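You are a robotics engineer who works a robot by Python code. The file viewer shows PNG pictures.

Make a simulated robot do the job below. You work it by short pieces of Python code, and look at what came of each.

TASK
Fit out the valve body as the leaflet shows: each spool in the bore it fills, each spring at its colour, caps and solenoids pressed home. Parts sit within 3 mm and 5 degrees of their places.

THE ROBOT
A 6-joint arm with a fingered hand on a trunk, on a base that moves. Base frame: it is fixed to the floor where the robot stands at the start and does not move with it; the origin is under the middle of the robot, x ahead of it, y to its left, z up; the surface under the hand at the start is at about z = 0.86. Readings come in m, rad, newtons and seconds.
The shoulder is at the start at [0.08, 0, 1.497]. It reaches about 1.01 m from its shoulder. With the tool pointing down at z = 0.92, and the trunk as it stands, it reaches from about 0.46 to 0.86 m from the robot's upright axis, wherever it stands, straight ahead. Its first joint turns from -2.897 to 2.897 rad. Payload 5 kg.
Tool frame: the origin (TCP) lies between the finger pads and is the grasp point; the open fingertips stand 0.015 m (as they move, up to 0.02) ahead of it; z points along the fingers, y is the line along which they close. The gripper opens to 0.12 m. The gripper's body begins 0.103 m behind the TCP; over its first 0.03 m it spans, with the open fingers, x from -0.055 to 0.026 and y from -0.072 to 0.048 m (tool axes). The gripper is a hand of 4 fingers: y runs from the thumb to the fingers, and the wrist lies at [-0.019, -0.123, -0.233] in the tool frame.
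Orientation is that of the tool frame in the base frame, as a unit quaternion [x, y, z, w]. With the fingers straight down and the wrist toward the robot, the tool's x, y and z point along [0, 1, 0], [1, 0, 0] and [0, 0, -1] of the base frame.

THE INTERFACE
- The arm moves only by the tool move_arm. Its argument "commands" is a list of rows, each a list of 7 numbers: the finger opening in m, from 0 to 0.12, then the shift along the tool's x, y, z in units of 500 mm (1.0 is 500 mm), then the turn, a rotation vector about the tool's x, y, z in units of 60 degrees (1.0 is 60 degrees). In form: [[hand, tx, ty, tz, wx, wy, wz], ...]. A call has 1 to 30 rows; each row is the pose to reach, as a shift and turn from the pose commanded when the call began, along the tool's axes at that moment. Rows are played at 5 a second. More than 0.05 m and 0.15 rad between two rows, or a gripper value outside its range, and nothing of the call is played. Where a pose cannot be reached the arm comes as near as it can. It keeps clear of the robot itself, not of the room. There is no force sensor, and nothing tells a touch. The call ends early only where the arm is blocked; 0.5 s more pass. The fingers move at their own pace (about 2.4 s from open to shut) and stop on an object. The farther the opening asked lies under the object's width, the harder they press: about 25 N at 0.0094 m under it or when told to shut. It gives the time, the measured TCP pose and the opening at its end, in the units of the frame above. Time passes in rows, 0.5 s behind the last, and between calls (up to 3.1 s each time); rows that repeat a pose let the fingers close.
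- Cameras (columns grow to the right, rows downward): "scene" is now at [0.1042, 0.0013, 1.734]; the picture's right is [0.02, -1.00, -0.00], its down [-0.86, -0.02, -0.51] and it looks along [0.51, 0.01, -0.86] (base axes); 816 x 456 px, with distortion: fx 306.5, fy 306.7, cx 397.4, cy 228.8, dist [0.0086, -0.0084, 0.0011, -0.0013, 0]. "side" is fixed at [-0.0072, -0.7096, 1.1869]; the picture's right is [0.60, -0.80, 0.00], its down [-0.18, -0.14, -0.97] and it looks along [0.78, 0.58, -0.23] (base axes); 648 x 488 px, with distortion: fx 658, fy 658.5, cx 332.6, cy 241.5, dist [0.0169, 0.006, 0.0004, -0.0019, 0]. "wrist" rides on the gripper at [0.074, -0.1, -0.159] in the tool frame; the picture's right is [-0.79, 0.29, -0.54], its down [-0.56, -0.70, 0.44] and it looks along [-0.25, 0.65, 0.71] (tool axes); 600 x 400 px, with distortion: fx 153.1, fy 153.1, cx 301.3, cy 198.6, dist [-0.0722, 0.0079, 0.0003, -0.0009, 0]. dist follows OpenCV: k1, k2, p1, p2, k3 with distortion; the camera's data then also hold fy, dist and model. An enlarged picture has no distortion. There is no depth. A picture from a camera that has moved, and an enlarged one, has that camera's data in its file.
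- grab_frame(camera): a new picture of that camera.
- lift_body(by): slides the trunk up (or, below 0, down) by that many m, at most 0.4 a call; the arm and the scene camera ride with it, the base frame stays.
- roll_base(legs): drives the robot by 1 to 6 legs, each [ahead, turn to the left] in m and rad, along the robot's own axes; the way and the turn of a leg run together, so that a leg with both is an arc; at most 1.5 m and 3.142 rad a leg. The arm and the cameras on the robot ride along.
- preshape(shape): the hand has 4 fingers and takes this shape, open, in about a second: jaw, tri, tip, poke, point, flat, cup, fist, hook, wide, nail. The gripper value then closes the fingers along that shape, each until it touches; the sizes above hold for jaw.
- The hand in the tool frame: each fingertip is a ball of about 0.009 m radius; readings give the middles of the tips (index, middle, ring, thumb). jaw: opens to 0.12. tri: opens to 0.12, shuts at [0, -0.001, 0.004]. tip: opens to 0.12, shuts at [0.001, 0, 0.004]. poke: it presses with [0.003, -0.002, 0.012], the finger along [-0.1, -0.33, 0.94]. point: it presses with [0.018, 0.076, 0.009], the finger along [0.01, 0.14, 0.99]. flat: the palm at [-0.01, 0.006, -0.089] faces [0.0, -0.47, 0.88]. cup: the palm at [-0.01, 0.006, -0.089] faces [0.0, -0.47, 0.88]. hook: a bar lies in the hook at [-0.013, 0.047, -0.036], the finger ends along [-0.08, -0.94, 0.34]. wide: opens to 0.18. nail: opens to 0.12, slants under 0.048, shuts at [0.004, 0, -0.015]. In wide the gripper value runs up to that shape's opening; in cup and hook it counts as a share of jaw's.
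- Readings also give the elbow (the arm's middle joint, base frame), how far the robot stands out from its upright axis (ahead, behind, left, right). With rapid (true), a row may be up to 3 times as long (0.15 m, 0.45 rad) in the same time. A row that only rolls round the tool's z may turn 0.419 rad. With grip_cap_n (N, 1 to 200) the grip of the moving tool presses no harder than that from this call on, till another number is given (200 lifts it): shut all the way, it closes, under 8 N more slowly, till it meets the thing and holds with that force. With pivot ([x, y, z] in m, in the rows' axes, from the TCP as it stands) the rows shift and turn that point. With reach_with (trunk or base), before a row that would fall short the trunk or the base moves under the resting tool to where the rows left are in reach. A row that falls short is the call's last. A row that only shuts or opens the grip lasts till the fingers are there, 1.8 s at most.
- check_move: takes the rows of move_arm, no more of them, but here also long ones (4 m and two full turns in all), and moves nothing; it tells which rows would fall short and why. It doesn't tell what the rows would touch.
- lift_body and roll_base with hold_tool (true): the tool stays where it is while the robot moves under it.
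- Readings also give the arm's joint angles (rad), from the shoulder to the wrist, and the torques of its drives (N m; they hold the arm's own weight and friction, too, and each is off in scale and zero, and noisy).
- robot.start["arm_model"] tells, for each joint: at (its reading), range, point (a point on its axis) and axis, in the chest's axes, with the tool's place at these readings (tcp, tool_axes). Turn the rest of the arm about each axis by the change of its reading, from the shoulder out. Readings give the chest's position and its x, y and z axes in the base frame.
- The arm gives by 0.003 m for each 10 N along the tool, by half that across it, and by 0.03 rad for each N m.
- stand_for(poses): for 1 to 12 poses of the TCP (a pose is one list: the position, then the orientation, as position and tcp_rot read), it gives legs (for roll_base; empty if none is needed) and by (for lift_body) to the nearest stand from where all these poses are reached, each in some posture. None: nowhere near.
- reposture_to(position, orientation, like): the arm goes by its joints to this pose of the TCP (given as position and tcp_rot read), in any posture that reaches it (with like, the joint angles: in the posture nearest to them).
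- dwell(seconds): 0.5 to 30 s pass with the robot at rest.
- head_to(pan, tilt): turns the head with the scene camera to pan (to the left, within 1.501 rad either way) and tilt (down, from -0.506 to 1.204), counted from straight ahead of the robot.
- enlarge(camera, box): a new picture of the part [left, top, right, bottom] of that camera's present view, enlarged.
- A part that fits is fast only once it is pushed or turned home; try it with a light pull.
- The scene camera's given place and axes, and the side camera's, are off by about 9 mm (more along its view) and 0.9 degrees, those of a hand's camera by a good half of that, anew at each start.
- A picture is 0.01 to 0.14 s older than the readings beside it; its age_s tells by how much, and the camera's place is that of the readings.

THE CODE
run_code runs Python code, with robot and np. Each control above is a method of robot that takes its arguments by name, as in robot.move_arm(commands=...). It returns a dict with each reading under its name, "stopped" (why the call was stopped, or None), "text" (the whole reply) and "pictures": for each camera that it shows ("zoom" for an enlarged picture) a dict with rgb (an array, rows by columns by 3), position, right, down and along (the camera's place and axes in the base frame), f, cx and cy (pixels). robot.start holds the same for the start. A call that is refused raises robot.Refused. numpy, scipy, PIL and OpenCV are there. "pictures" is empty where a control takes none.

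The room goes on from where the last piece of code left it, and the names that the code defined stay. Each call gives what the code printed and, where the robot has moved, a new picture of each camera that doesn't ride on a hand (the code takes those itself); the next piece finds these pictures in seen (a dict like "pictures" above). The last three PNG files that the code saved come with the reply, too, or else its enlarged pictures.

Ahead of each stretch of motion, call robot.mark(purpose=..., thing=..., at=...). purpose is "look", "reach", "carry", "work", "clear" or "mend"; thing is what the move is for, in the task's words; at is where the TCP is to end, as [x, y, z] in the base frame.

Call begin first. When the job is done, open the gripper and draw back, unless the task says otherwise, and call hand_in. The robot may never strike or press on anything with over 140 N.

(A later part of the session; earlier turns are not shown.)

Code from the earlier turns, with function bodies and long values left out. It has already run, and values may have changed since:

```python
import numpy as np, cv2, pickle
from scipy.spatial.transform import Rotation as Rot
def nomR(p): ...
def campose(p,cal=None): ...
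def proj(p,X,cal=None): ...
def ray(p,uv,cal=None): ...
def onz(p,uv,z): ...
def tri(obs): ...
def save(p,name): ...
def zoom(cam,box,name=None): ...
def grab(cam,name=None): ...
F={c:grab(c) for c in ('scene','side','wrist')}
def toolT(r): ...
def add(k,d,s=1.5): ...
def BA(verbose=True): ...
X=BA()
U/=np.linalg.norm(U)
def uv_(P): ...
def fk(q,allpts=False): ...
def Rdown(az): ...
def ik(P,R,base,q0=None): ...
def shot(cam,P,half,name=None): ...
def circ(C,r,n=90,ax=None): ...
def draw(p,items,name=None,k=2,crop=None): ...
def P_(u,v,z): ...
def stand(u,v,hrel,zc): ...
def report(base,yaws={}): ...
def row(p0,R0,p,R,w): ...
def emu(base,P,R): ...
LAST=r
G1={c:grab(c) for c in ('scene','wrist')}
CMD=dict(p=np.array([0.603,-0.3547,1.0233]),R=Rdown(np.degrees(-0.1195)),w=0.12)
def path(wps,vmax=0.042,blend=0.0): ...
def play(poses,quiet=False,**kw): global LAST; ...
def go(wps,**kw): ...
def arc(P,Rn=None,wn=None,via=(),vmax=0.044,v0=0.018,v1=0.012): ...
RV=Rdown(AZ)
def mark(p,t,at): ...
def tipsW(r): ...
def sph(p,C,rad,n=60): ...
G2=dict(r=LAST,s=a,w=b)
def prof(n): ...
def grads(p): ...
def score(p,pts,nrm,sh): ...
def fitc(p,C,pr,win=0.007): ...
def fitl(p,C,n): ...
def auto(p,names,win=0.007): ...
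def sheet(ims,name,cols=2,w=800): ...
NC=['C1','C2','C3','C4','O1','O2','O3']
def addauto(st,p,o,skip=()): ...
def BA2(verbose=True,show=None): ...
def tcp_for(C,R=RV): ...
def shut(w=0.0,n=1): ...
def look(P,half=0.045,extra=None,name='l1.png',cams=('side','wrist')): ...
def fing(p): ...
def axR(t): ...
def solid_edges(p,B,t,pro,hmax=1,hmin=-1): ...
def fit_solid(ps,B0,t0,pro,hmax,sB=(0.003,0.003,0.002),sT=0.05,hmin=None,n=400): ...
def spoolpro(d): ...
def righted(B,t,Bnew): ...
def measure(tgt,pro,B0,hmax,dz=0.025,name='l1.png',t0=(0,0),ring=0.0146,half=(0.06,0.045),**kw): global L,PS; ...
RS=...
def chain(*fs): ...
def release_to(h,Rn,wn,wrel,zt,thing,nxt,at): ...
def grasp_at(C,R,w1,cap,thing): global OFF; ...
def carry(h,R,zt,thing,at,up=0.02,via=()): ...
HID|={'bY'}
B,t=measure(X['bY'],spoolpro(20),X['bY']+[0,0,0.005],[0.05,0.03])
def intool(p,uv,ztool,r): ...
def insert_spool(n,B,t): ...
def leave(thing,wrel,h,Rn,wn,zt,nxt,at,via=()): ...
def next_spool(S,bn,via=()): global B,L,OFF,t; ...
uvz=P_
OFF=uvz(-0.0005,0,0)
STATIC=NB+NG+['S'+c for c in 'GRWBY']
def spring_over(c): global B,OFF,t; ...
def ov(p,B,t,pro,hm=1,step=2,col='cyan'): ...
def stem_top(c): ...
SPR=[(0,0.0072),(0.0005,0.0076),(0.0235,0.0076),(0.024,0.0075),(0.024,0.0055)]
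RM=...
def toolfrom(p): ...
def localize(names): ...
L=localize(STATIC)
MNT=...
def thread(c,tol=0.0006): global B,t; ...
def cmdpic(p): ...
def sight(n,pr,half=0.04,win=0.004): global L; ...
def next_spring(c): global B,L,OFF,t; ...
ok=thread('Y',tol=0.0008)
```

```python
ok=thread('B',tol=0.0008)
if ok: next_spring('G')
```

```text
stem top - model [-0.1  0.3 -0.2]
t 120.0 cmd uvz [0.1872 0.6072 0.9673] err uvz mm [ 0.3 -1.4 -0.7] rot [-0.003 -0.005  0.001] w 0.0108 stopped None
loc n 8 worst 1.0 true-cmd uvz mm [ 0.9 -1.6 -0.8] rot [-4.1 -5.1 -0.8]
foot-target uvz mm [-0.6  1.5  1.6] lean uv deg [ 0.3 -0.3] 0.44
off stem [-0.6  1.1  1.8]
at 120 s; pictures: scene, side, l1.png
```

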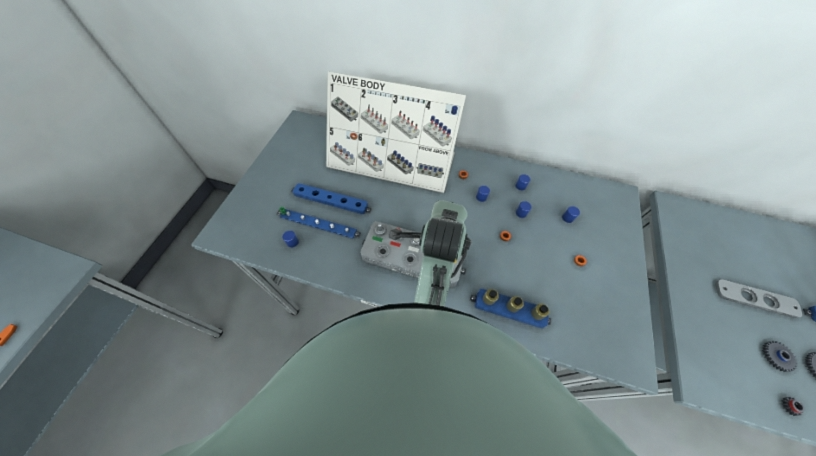

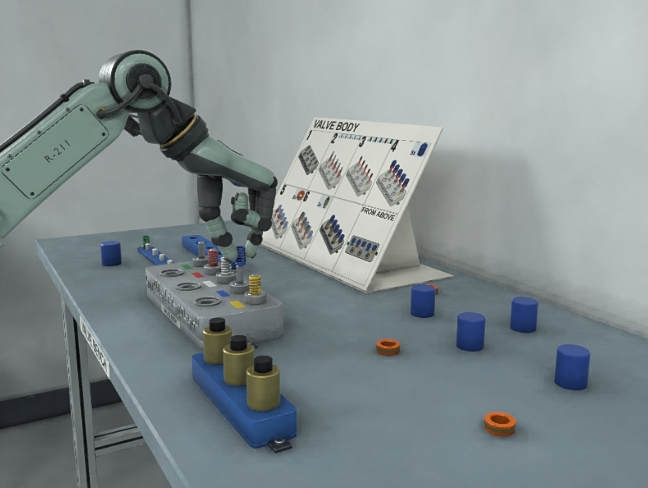

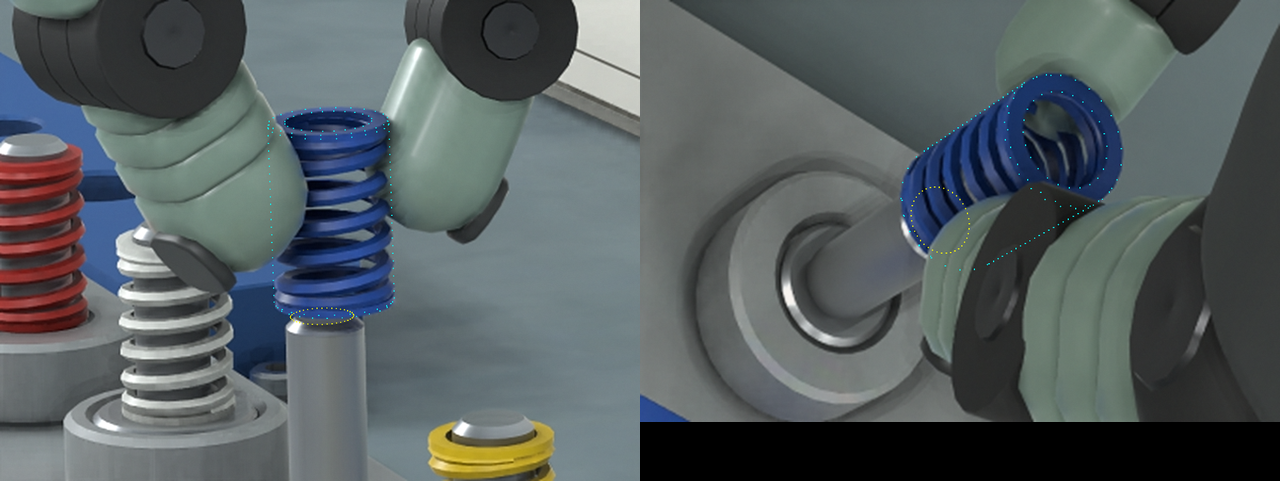

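```python
ok=thread('B',tol=0.002)
if ok: next_spring('G')
```

```text
stem top - model [-0.1  0.3 -0.2]
t 121.2 cmd uvz [0.1877 0.6061 0.959 ] err uvz mm [ 0.8 -2.1 -0.7] rot [-0.003  0.002  0.001] w 0.0108 stopped None
[0.0015 0.0126 0.0052] [-0.0003 -0.0159  0.0035]
entered [-1.3  0.  -4.8] [ 0.1 -1.1]
t 122.3 cmd uvz [0.1877 0.6061 0.9395] err uvz mm [ 0.7 -1.3  0.1] rot [-0.001  0.003  0.001] w 0.0108 stopped None
[0.0015, 0.0126, 0.0052] [-0.0003, -0.0159, 0.0035] 0.0108
t 127.7 cmd uvz [0.6749 0.5961 0.9097] err uvz mm [ 1.2 -1.  -1.3] rot [ 0.003 -0.001 -0.004] w 0.0281 stopped None
gG seen - model [-0.5  0.6  0. ] 0.292
t 130.1 cmd uvz [0.6749 0.5962 0.8867] err uvz mm [ 0.2 -0.3  0.4] rot [ 0.003 -0.001 -0.004] w 0.0101 stopped None
[0.003, 0.0142, 0.0046] [0.0002, -0.0158, 0.003] 0.0101
t 133.2 cmd uvz [0.3517 0.6045 0.9689] err uvz mm [-0.9 -1.4 -0.5] rot [ 0.003  0.001 -0.002] w 0.0089 stopped None
[0.0024, 0.0134, 0.005] [0.0005, -0.0161, 0.0035] 0.0089
loc n 6 worst 0.6 true-cmd uvz mm [-0.3 -1.1 -0.8] rot [ 2.6  2.7 -2.8]
foot-target uvz mm [ 1.2 -0.8  4.1] lean uv deg [ 0.4 -0. ] 0.475
at 133 s; pictures: scene, side, l2.png, l1.png
```

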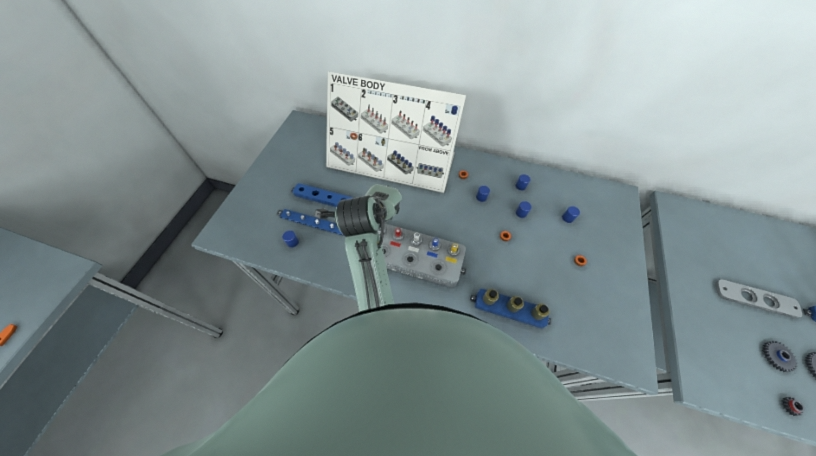

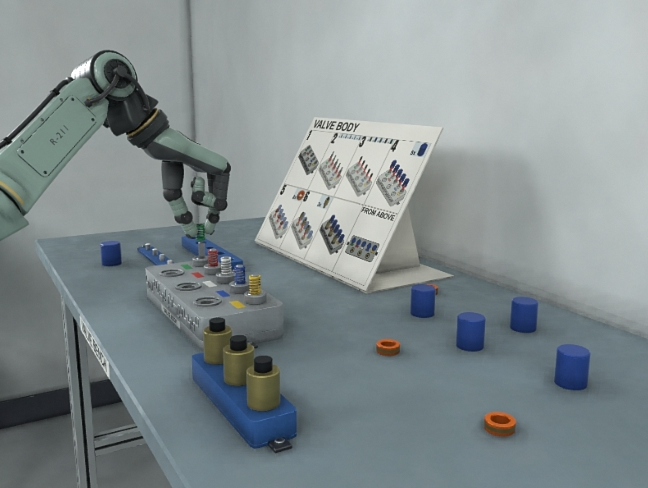

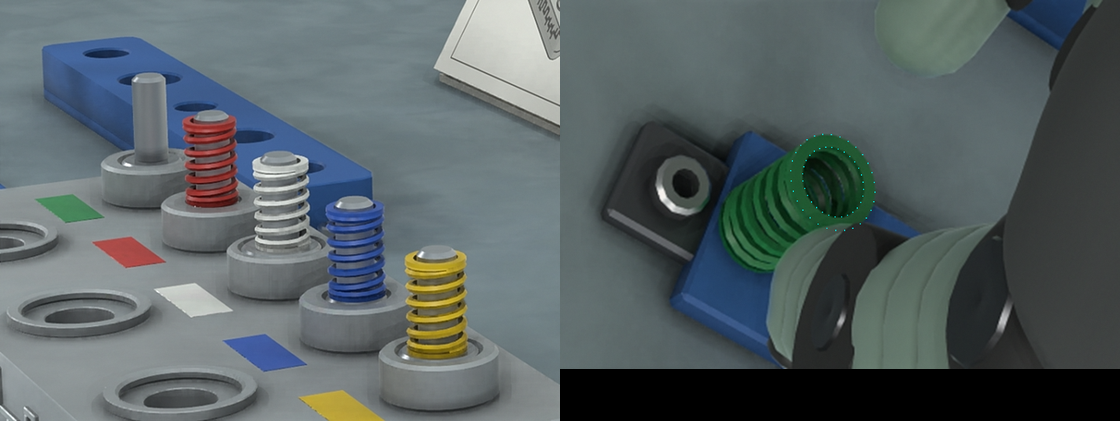

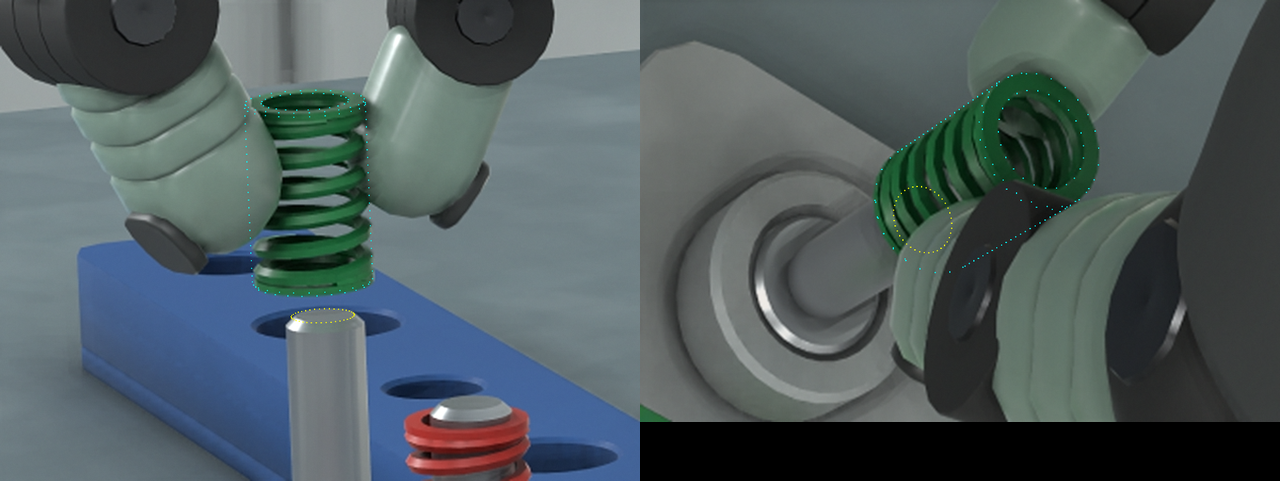

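```python
ok=thread('G',tol=0.0008)
ims=[]
def cappro(r=0.0175,h=0.041): return [(0,r-0.0005),(0.0005,r),(h-0.001,r),(h,r-0.001)]
def ringpro(r=0.0145,h=0.011,ri=0.009): return [(0,r-0.0005),(0.0005,r),(h-0.0005,r),(h,r-0.0005),(h,ri)]
def solpro(r=0.0165,h=0.040,rb=0.009,hb=0.012): return [(0,r-0.001),(0.001,r),(h-0.001,r),(h,r-0.001),(h,rb),(h+hb-0.001,rb),(h+hb,rb-0.001)]
for n,pro,zb in (('C4',cappro(),0.86),('O3',ringpro(),0.86),('N3',solpro(),X['N3'][2]-0.052)):
    Bc=np.r_[X[n][:2],zb]; p=shot('side',(X[n]+Bc)/2,0.045 if n!='O3' else 0.025); ims.append(draw(p,[ov(p,Bc,[0,0],pro,step=1)]))
    print(n,p['f']/np.linalg.norm(X[n]-p['position'])/1000*600/648)
sheet(ims,'l2.png',cols=3,w=600)
```

```text
stem top - model [ 0.3  0.3 -0.1]
t 133.9 cmd uvz [0.3507 0.6056 0.9664] err uvz mm [-0.7 -1.2  0. ] rot [ 0.002 -0.008 -0.004] w 0.0089 stopped None
loc n 7 worst 0.9 true-cmd uvz mm [-0.4 -0.5 -2. ] rot [ 2.1 -6.9 -5.1]
foot-target uvz mm [0.4 0.4 1.2] lean uv deg [0.5 0. ] 0.458
off stem [0.1 0.1 1.3]
t 135.0 cmd uvz [0.3506 0.6054 0.9586] err uvz mm [-0.3 -1.1  1.8] rot [ 0.002 -0.008 -0.004] w 0.0089 stopped None
[0.0024 0.0134 0.005 ] [ 0.0005 -0.0161  0.0035]
entered [-1.1  0.2 -4.9] [1.1 1.7]
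t 135.9 cmd uvz [0.3506 0.6054 0.9391] err uvz mm [-0.9 -0.8  0.1] rot [ 0.002 -0.008 -0.004] w 0.0089 stopped None
[0.0024, 0.0134, 0.005] [0.0005, -0.0161, 0.0035] 0.0089
C4 5.6803210741369075
O3 10.684238033974877
N3 6.279281796597312
at 136 s; pictures: scene, side, l1.png, l2.png
```

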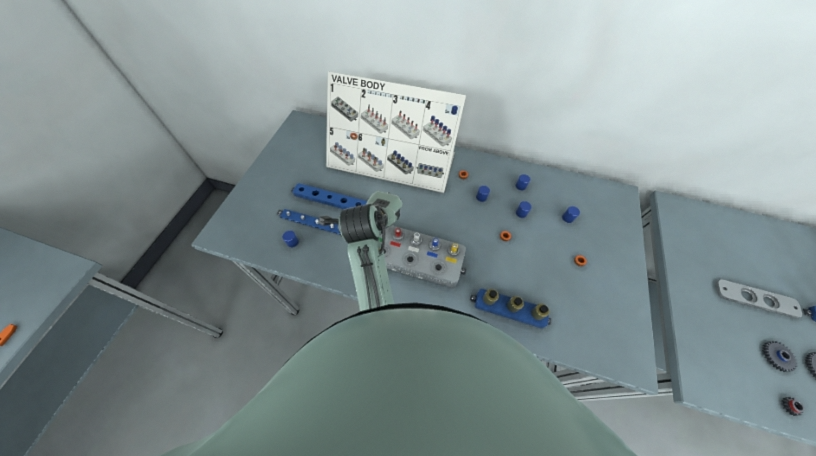

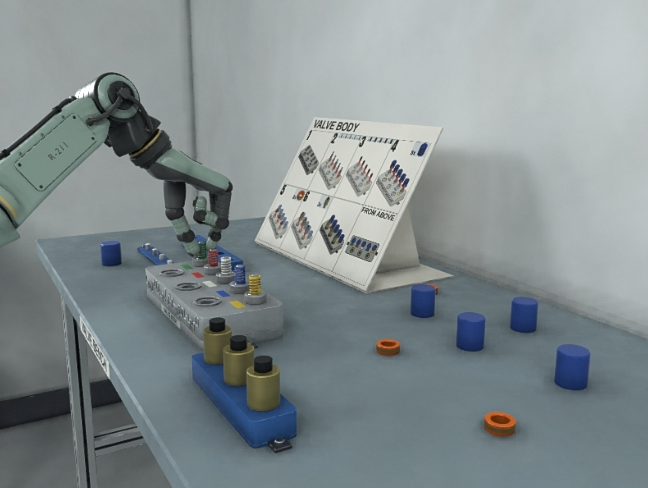

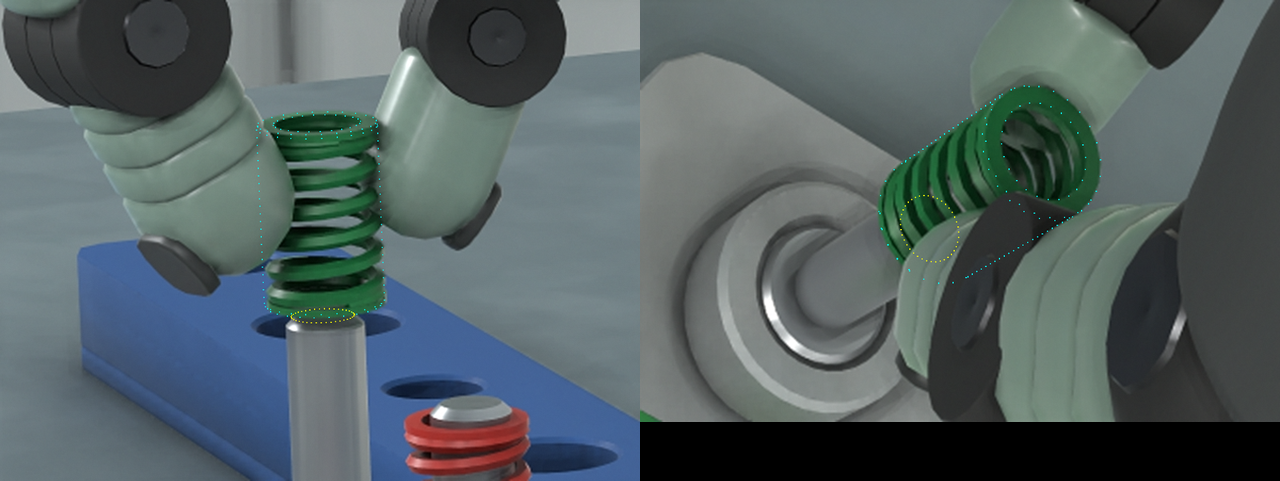

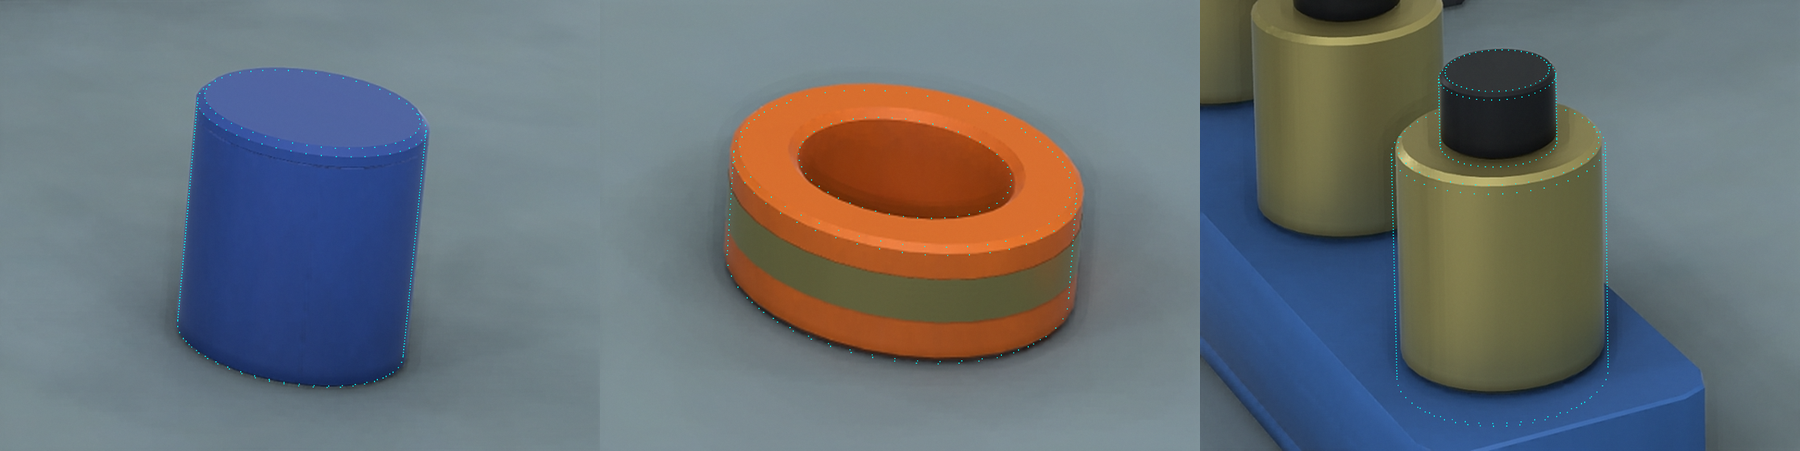

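```python
CAP=cappro(0.0177,0.041)
RC=Rot.from_rotvec(Rot.from_matrix(RS@RV.T).as_rotvec()*2/3.4).as_matrix()@RV
PIN=np.array([0.0015,-0.0005,0.004])
OFF=uvz(0.0004,-0.0003,0); h=tcp_for(X['C5']+[0,0,0.016],RC)
leave('spring',0.027,h,RC,0.052,0.972,'cap',h-[0,0,0.028])
a0=shot('side',X['bW']+[0,0,0.01],0.075)
C,im=sight('C5',[(0,0.0167),(-0.001,0.0177)],half=0.05)
c0=shot('scene',X['bW']+[0,0,0.01],0.15)
sheet([draw(a0,[]),im,draw(c0,[])],'l2.png',w=560,cols=3)
```

```text
t 140.0 cmd uvz [0.6017 0.5114 0.921 ] err uvz mm [ 2.1 -1.4  0.5] rot [-0.001  0.    -0.002] w 0.048 stopped None
C5 seen - model [-4.8  0.9  0. ] 0.035
Traceback (most recent call last):
  File "code40", line 8, in <module>
    C,im=sight('C5',[(0,0.0167),(-0.001,0.0177)],half=0.05)
         ~~~~~^^^^^^^^^^^^^^^^^^^^^^^^^^^^^^^^^^^^^^^^^^^^^
  File "code36", line 9, in sight
    if np.linalg.norm(C-X[n])>0.0035: im.save('l1.png'); raise RuntimeError('check')
                                                         ^^^^^^^^^^^^^^^^^^^^^^^^^^^
RuntimeError: check
at 140 s; pictures: scene, side, l1.png
```

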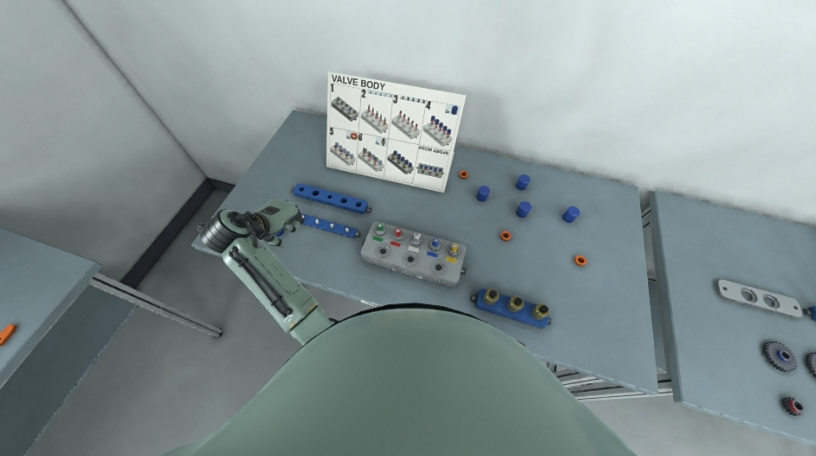

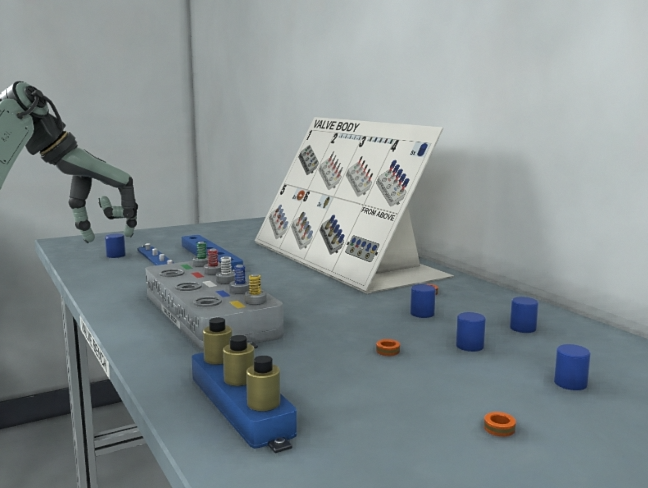

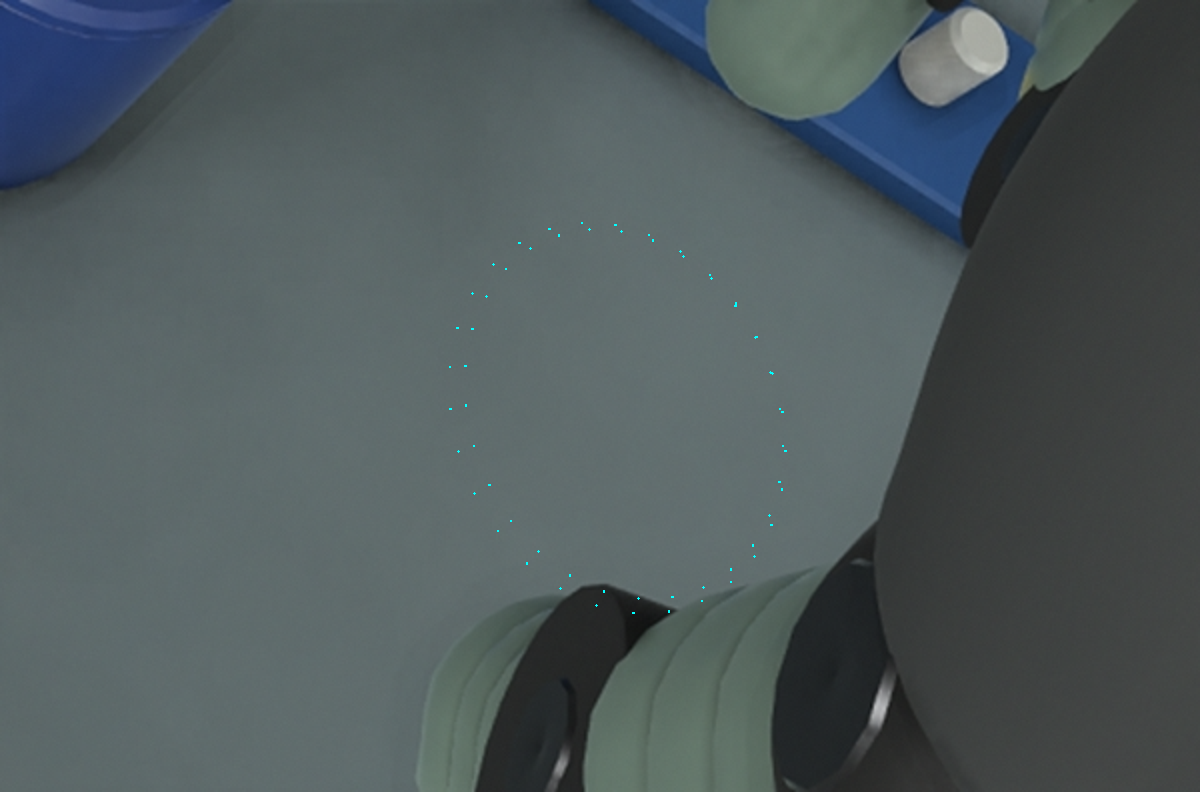

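```python
Fs=grab('side'); Fw=grab('wrist','l3.png')
C0=onz(Fs,(115,235),0.9015); print(uv_(C0))
pw=cmdpic(shot('wrist',P_(0.67,0.53,0.885),0.07)); ps_=shot('side',C0-[0,0,0.02],0.06)
sheet([draw(ps_,[]),draw(pw,[]),draw(a0,[])],'l1.png',w=600,cols=3)
c0=shot('scene',(X['C3']+X['O3'])/2+U*0.06,0.3); o,it=auto(c0,NC,0.004); draw(c0,it,'l2.png',k=1)
for n in o: print(n,np.round(uv_(onz(c0,o[n][0],X[n][2])-X[n])*1000,1))
```

```text
[0.666  0.5331 0.9015]
C1 [ 0.2 -0.2 -0. ]
C2 [0.1 0.1 0. ]
C3 [ 0.2 -0.2  0. ]
C4 [0.2 0.1 0. ]
O1 [0.1 0.3 0. ]
O2 [-0. -0.  0.]
O3 [0.1 0.1 0. ]
at 140 s; pictures: l3.png, l1.png, l2.png
```

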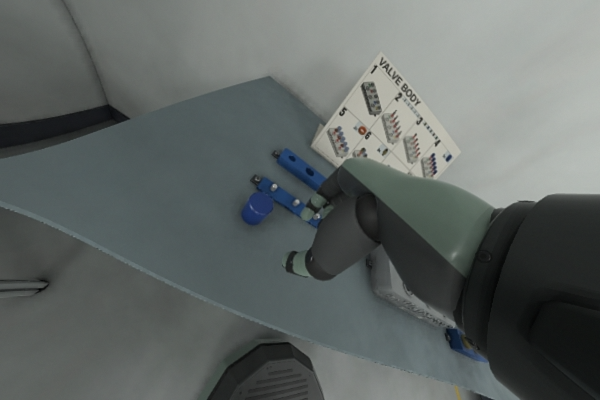

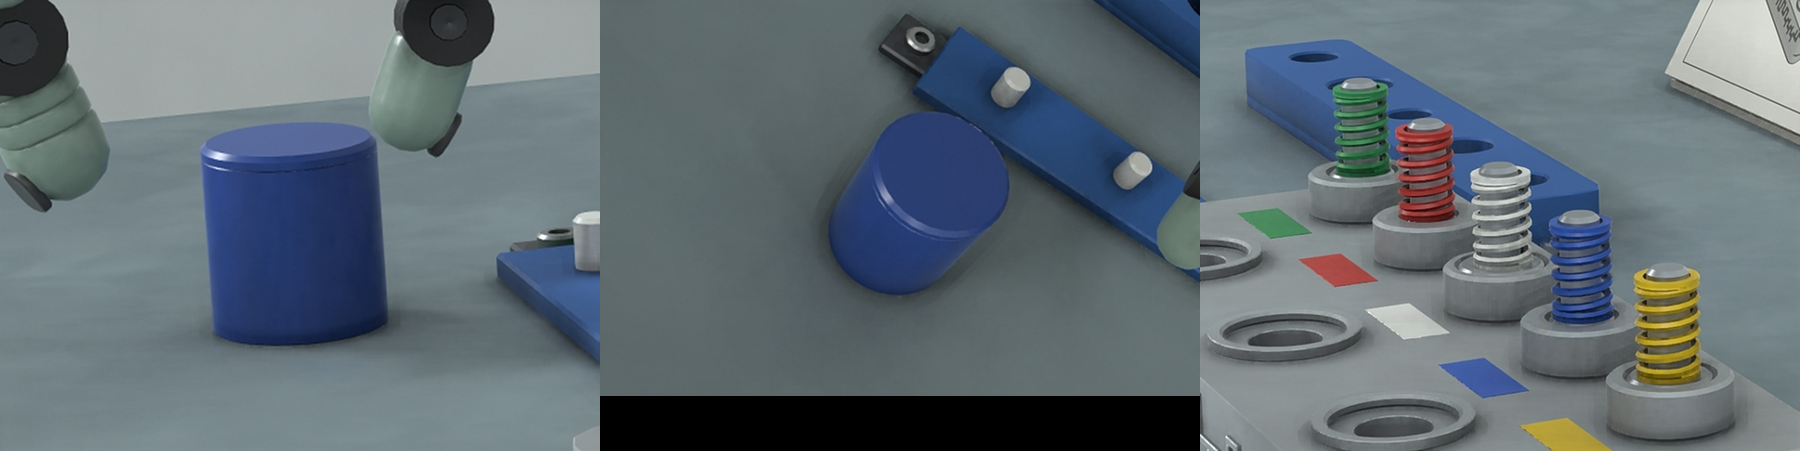

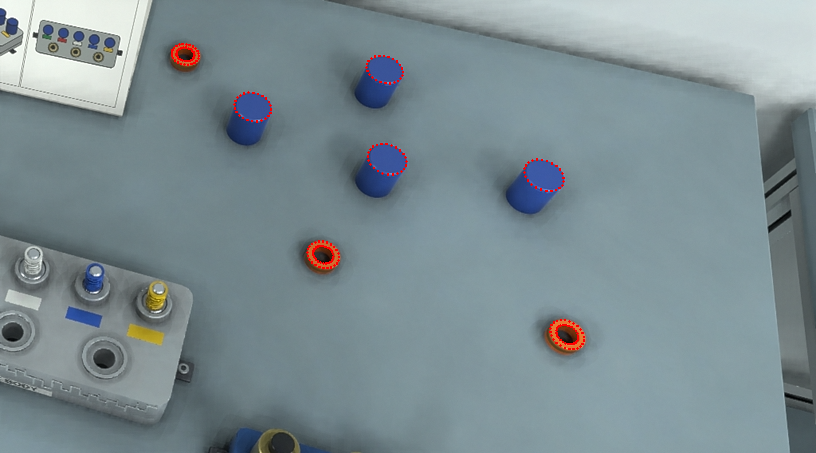

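```python
C0=onz(pw,(341,172),0.9015); print(uv_(C0))
Bc,tc,s=fit_solid([ps_,pw],C0-[0,0,0.041],[0,0],CAP,[1,1],sT=0.01,sB=(0.002,0.002,0.001)); print(uv_(Bc),tc,s)
X['C5']=Bc+[0,0,0.041]; X['C5'][2]=0.9013
assert np.linalg.norm(X['C5']-C0)<0.004
OFF=np.zeros(3); h=tcp_for(X['C5']+[0,0,0.014],RC); mark('mend','cap',h-[0,0,0.026])
play(arc(h,RC,0.052,via=[(CMD['p']+h)/2+[0,0,0.012]]))
C,im=sight('C5',[(0,0.0167),(-0.001,0.0177)],half=0.05); im.resize((600,396)).save('l2.png')
```

```text
[0.6652 0.5313 0.9015]
[0.6646 0.5319 0.8598] [-0.0011 -0.0003] 0.5386616564188511
t 141.3 cmd uvz [0.6631 0.5322 0.9193] err uvz mm [ 0.9 -0.2 -0. ] rot [-0.001  0.    -0.002] w 0.0483 stopped None
C5 seen - model [-3.6  0.2  0. ] 0.075
Traceback (most recent call last):
  File "code42", line 8, in <module>
    C,im=sight('C5',[(0,0.0167),(-0.001,0.0177)],half=0.05); im.resize((600,396)).save('l2.png')
         ~~~~~^^^^^^^^^^^^^^^^^^^^^^^^^^^^^^^^^^^^^^^^^^^^^
  File "code36", line 9, in sight
    if np.linalg.norm(C-X[n])>0.0035: im.save('l1.png'); raise RuntimeError('check')
                                                         ^^^^^^^^^^^^^^^^^^^^^^^^^^^
RuntimeError: check
at 141 s; pictures: scene, side, l1.png
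```

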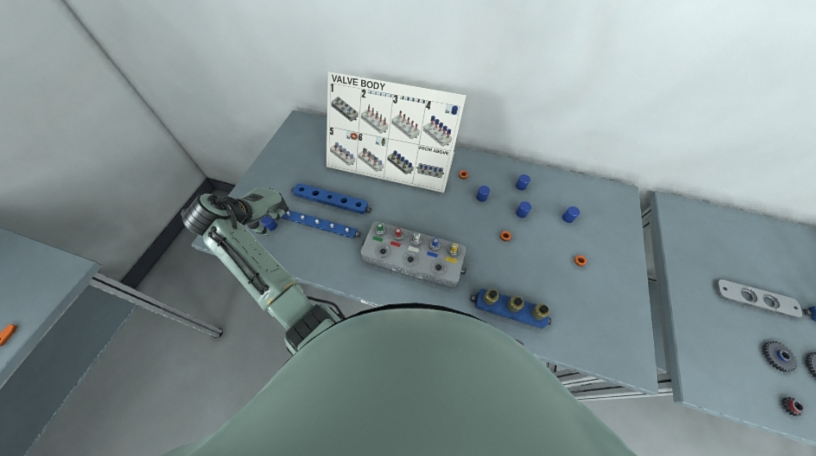

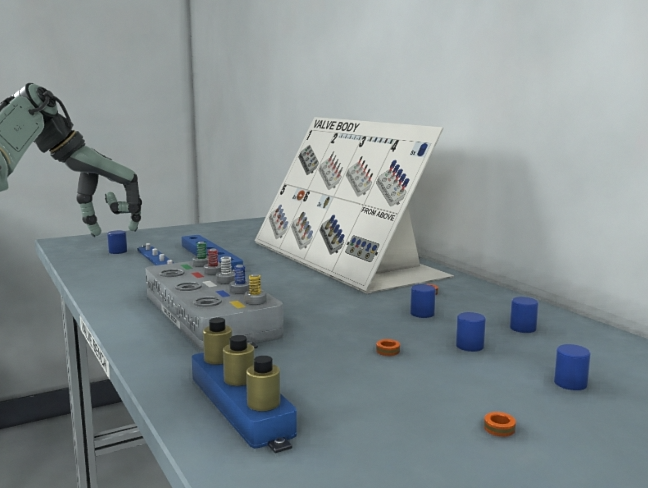

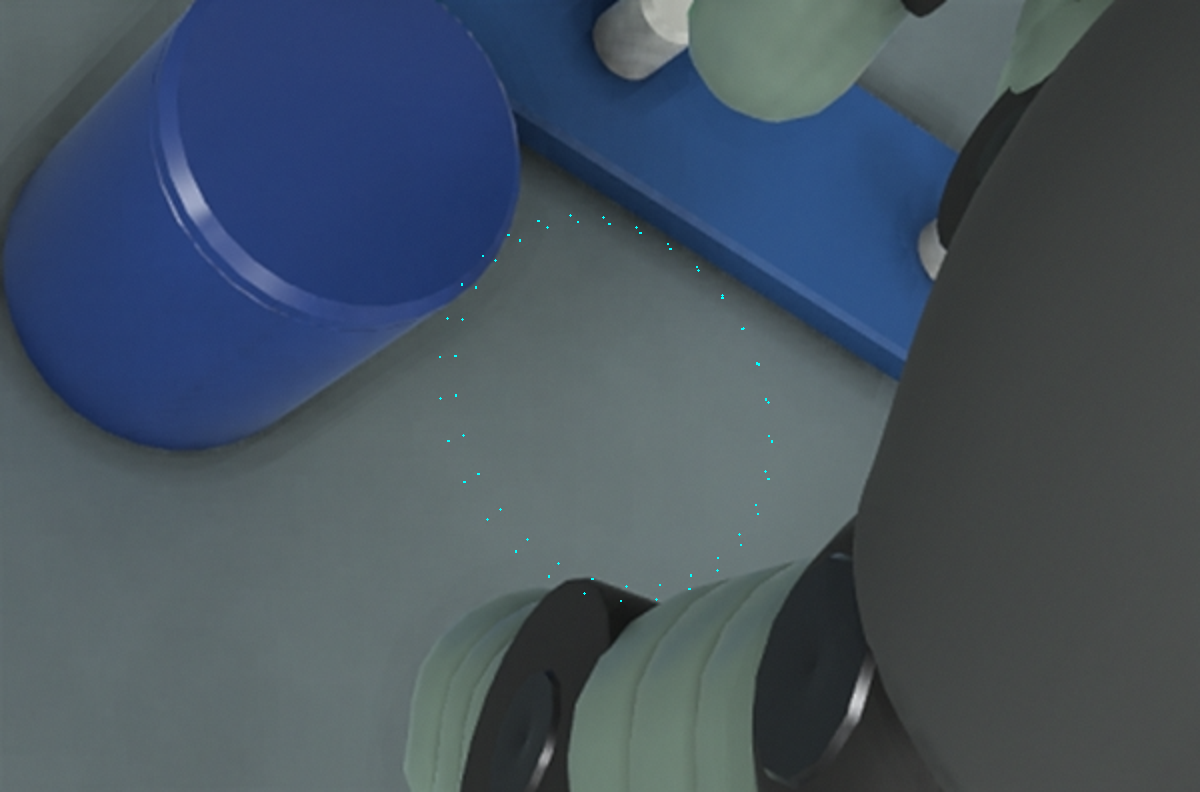

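```python
def findcap(guess):
    pw=cmdpic(shot('wrist',guess-[0,0,0.015],0.06)); ps_=shot('side',guess-[0,0,0.02],0.06)
    Bc,tc,s=fit_solid([ps_,pw],guess-[0,0,0.041],[0,0],CAP,[1,1],sT=0.01,sB=(0.003,0.003,0.001)); print(uv_(Bc),tc,s)
    sheet([draw(p,[ov(p,Bc,tc,CAP)]) for p in (ps_,pw)],'l1.png',w=560)
    return np.r_[Bc[:2],0.9013]
p=cmdpic(shot('wrist',X['C5'],0.05)); C0=onz(p,(172,65),0.9013); print(uv_(C0))
C1_=findcap(C0)
r=robot.dwell(seconds=1.0); print(r['time'])
C2_=findcap(C1_)
```

```text
[0.6947 0.5406 0.9013]
[0.6941 0.5425 0.8601] [-0.008   0.0015] 0.5388852161333691
142.3
[0.6946 0.5425 0.86  ] [-0.007   0.0003] 0.5453886198682741
at 142 s; pictures: scene, side, l1.png
```

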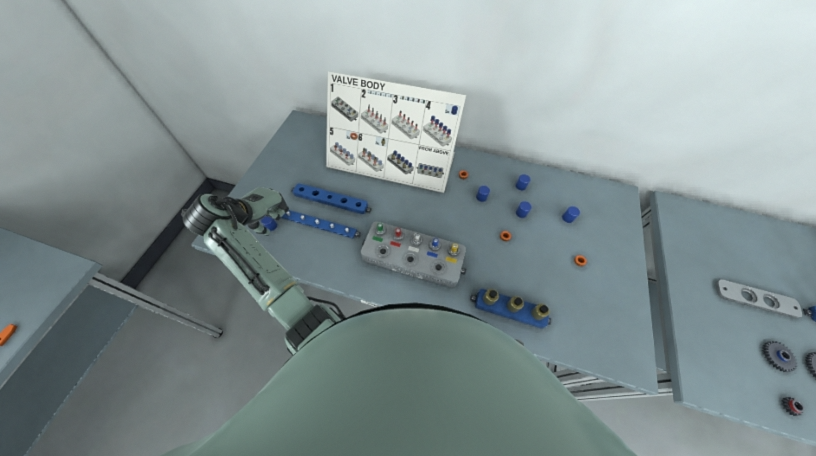

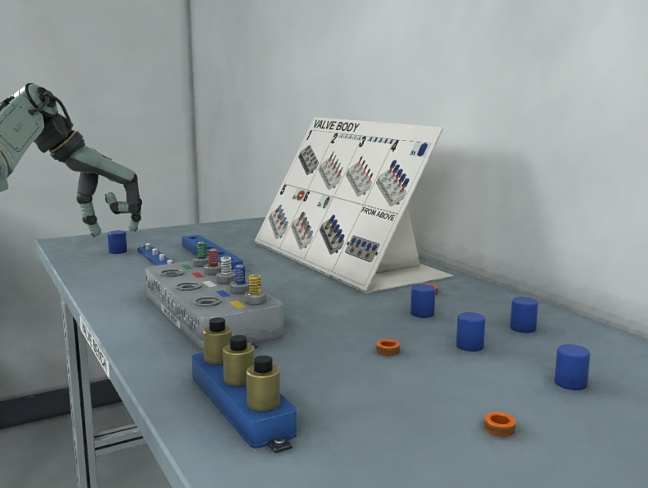

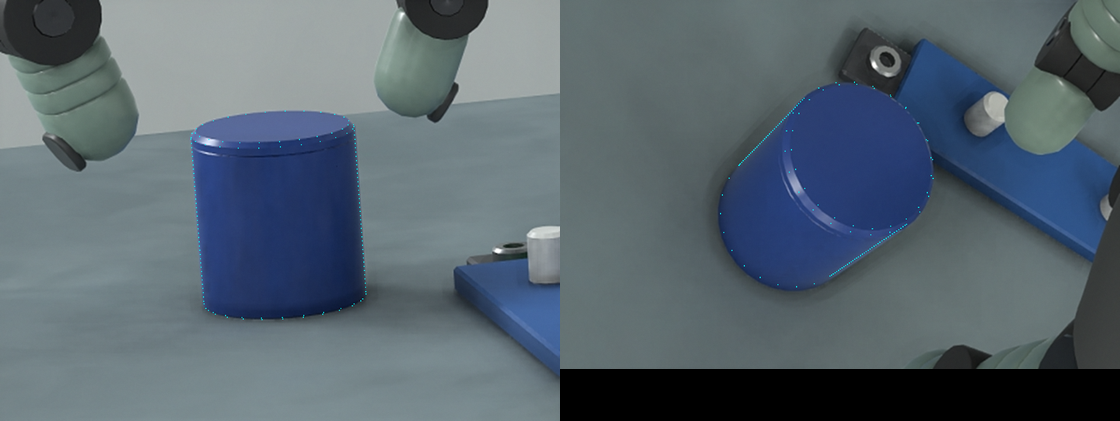

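```python
X['C5']=(C1_+C2_)/2+uvz(-0.0002,0,0)
h=tcp_for(X['C5']+[0,0,0.012],RC); mark('mend','cap',h-[0,0,0.024])
play(arc(h,RC,0.052))
C,im=sight('C5',[(0,0.0167),(-0.001,0.0177)],half=0.05)
g=grasp_at(C-[0,0,0.012],RC,0.048,20,'cap')
a,b=look(X['C5']-[0,0,0.015],0.055,name='l2.png')
assert 0.028<LAST['width']<0.038
def cap_over(c,via=(),zt=0.995):
    global OFF,B,t
    OFF=uvz(0.0003,-0.001,-0.0005); h=tcp_for(X['b'+c]+[0,0,0.029+0.005],RC)
    g=CMD['p'].copy(); mark('carry','cap',h-[0,0,0.017])
    top=np.r_[h[:2],0.979]
    r=play(chain(lambda:path([(g+[0,0,0.01],None,None,0.01)]),lambda:arc(top,RC,via=[np.r_[g[:2],zt]]+list(via)+[np.r_[h[:2],zt]]),lambda:path([(h,None,None,0.01)])))
    print(r['fingertips'][0],r['fingertips'][3],r['width'])
    HID.add('l'+c) if False else None
    B,t=measure(X['b'+c],CAP,X['b'+c]+[0,0,0.005],[1,1],dz=0.015,half=(0.05,0.05),sB=(0.002,0.002,0.0015),sT=0.03)
cap_over('G')
```

```text
t 143.0 cmd uvz [0.6926 0.5428 0.9173] err uvz mm [ 0.3  0.5 -0.7] rot [-0.002 -0.003 -0.004] w 0.0483 stopped None
C5 seen - model [ 0.8 -1.2  0. ] 0.22
t 145.3 cmd uvz [0.6932 0.542  0.8933] err uvz mm [ 0.9 -0.1  0.5] rot [-0.003  0.004 -0.002] w 0.032 stopped None
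[0.0014, 0.0229, 0.0038] [0.0007, -0.0251, 0.0032] 0.032
t 149.0 cmd uvz [0.352  0.6048 0.9564] err uvz mm [-0.8 -1.8  0.7] rot [-0.001  0.    -0.002] w 0.0316 stopped None
[0.0014, 0.0229, 0.0038] [0.0007, -0.0251, 0.0032] 0.0316
loc n 6 worst 0.8 true-cmd uvz mm [-0.3 -0.5 -0.3] rot [-3.3  1.5 -1.6]
foot-target uvz mm [-0.4  0.8  6.4] lean uv deg [0.2 0.1] 0.423
at 149 s; pictures: scene, side, l2.png, l1.png
```

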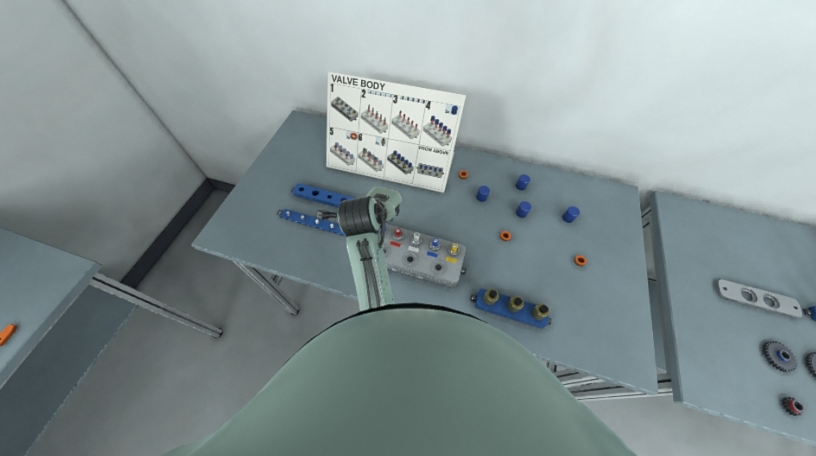

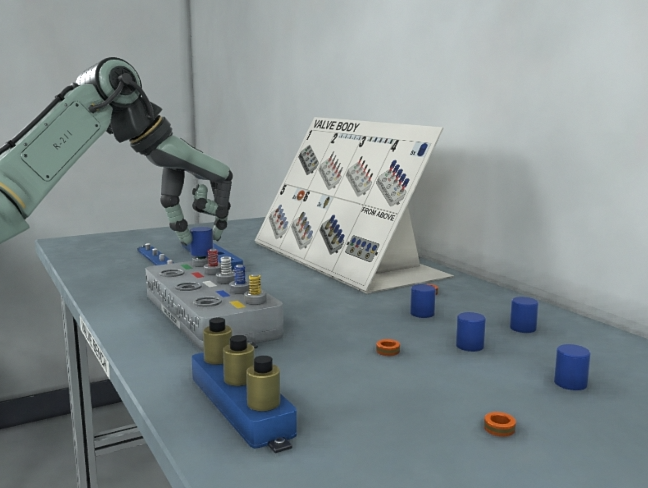

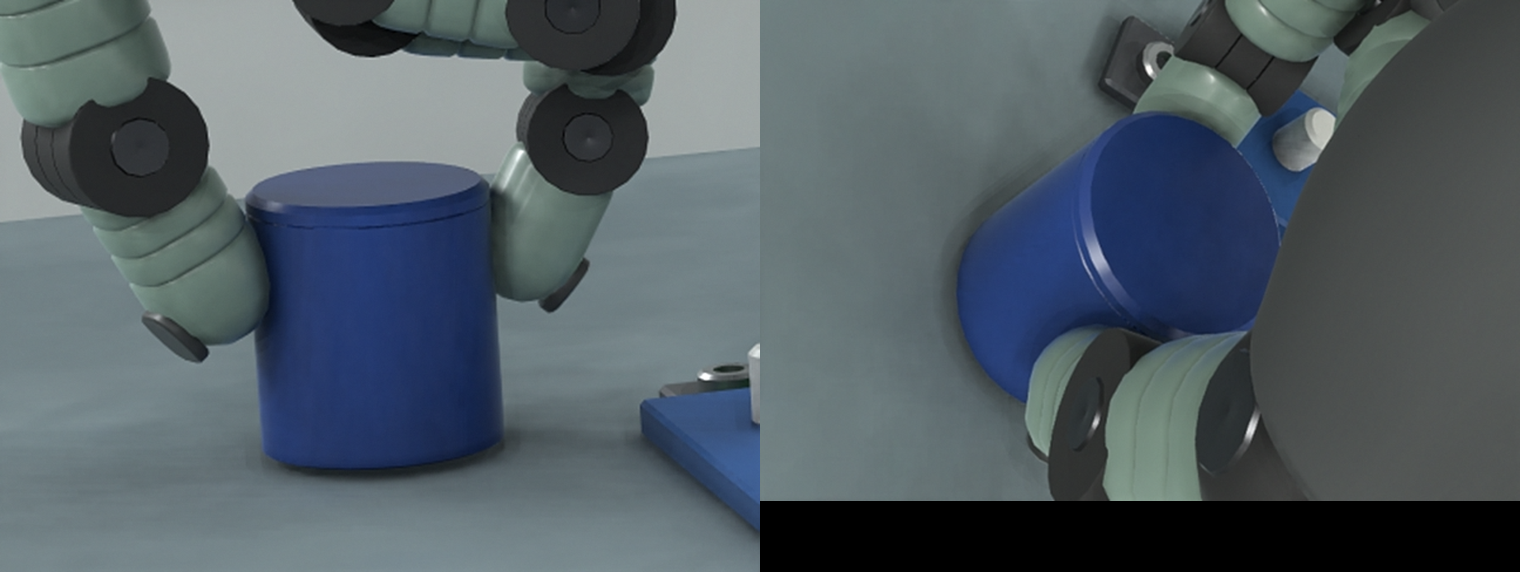

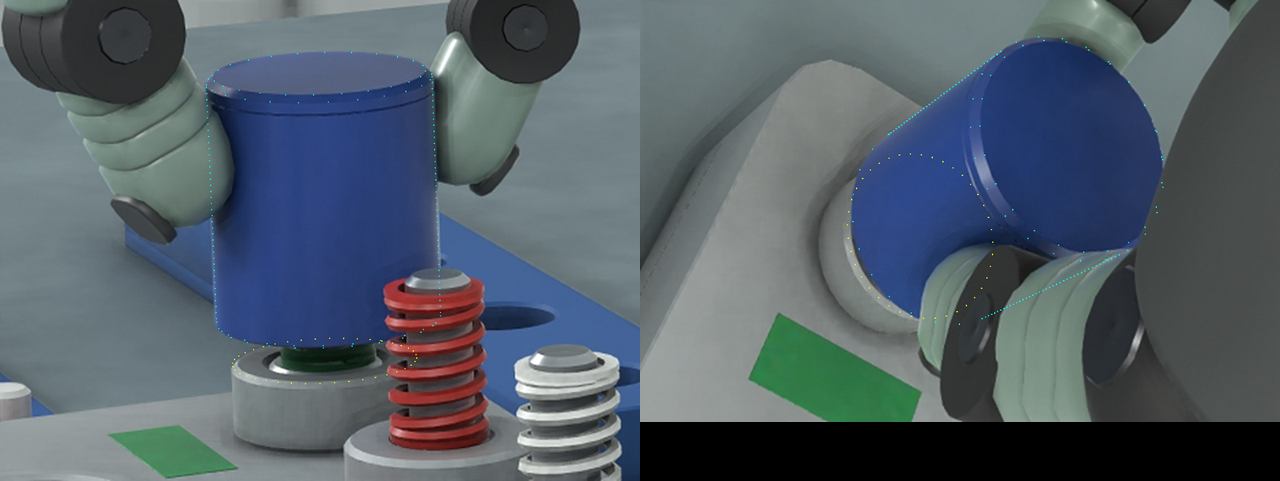

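```python
def capstate(c,z0,name='l1.png'):
    global PS
    tgt=X['b'+c]; p=shot('side',tgt+[0,0,0.008],0.05)
    Bn,tn,s=fit_solid([p],tgt+[0,0,z0],[0,0],CAP,[1],sB=(0.0003,0.0003,0.003),sT=0.015,n=200); print('cap foot - boss top',np.round(uv_(Bn-tgt)*1000,1),np.round(np.degrees(tn),1),round(s,3))
    if name: draw(p,[ov(p,Bn,tn,CAP)],name,k=1)
    return Bn[2]-tgt[2]
Pn,Rn=righted(B,t,X['bG']+[0,0,0.002]); mark('work','cap',Pn-[0,0,0.014])
r=go([(Pn,Rn,None,0.005),(Pn-[0,0,0.013],None,None,0.003)]); print(r['fingertips'][0],r['fingertips'][3],r['width'],r['joint torques'])
capstate('G',-0.009)
```

```text
t 150.6 cmd uvz [0.3523 0.6039 0.9389] err uvz mm [ 1.  -0.5  0.4] rot [-0.003 -0.003  0.001] w 0.0316 stopped None
[0.0014, 0.0229, 0.0038] [0.0007, -0.0251, 0.0032] 0.0316 [0.0, 9.45, -0.21, 6.28, -0.45, 1.73, 0.0]
cap foot - boss top [ -0.2   0.  -11.7] [0.1 0.2] 0.167
at 151 s; pictures: scene, side, l1.png
```

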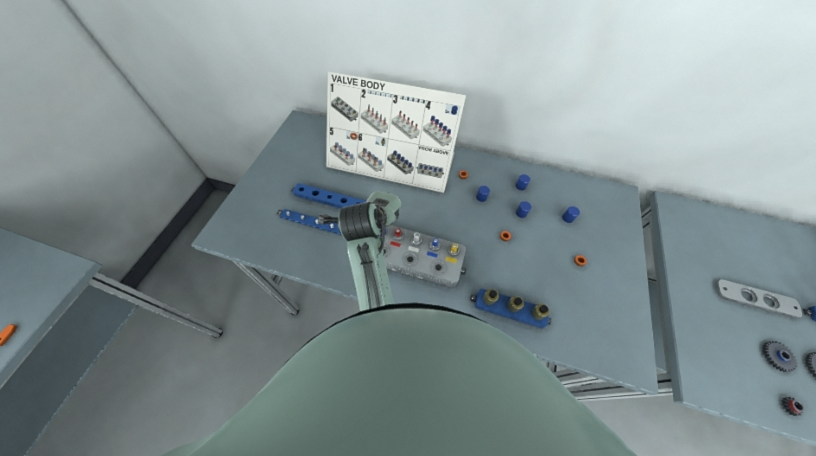

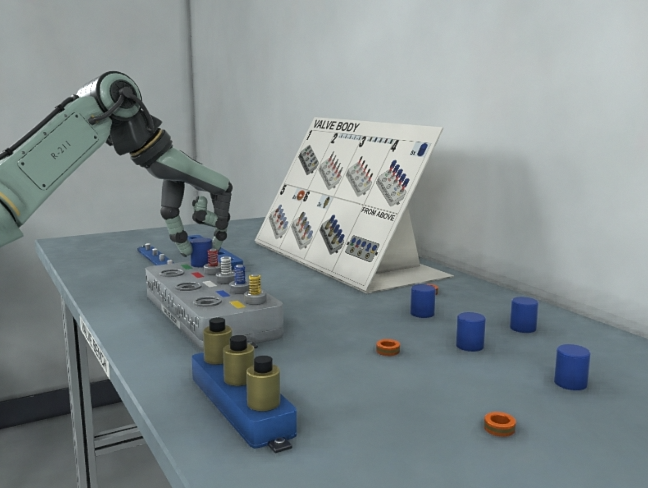

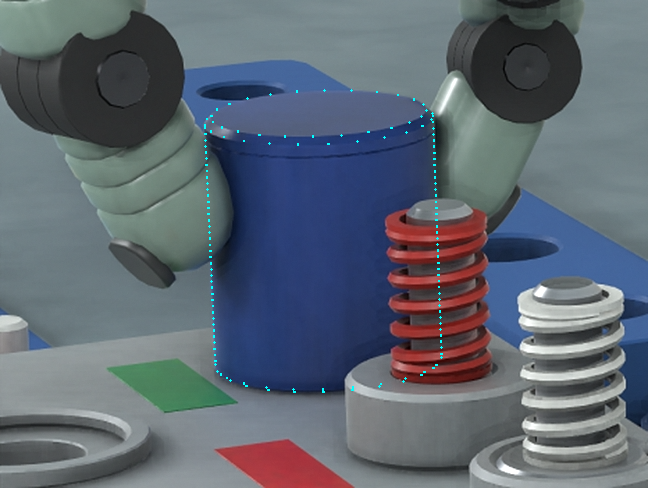

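```python
pz=CMD['p'].copy()
r=go([(pz-[0,0,0.007],None,None,0.0025)]); print(r['fingertips'][0],r['fingertips'][3],r['width'],r['joint torques'])
capstate('G',-0.0117)
L=localize(STATIC)
```

```text
t 151.6 cmd uvz [0.3523 0.6039 0.9319] err uvz mm [ 0.5 -0.9  6.3] rot [-0.007 -0.    -0.002] w 0.032 stopped None
[0.0014, 0.0229, 0.0038] [0.0007, -0.0251, 0.0032] 0.032 [-1.22, 6.53, -0.02, 3.46, 0.45, 0.2, -0.04]
cap foot - boss top [ -0.2  -0.  -11.8] [-0.2 -0.2] 0.169
loc n 6 worst 0.8 true-cmd uvz mm [ 0.5 -0.3  4.5] rot [-7.2  0.2 -2.9]
at 152 s; pictures: scene, side, l1.png
```

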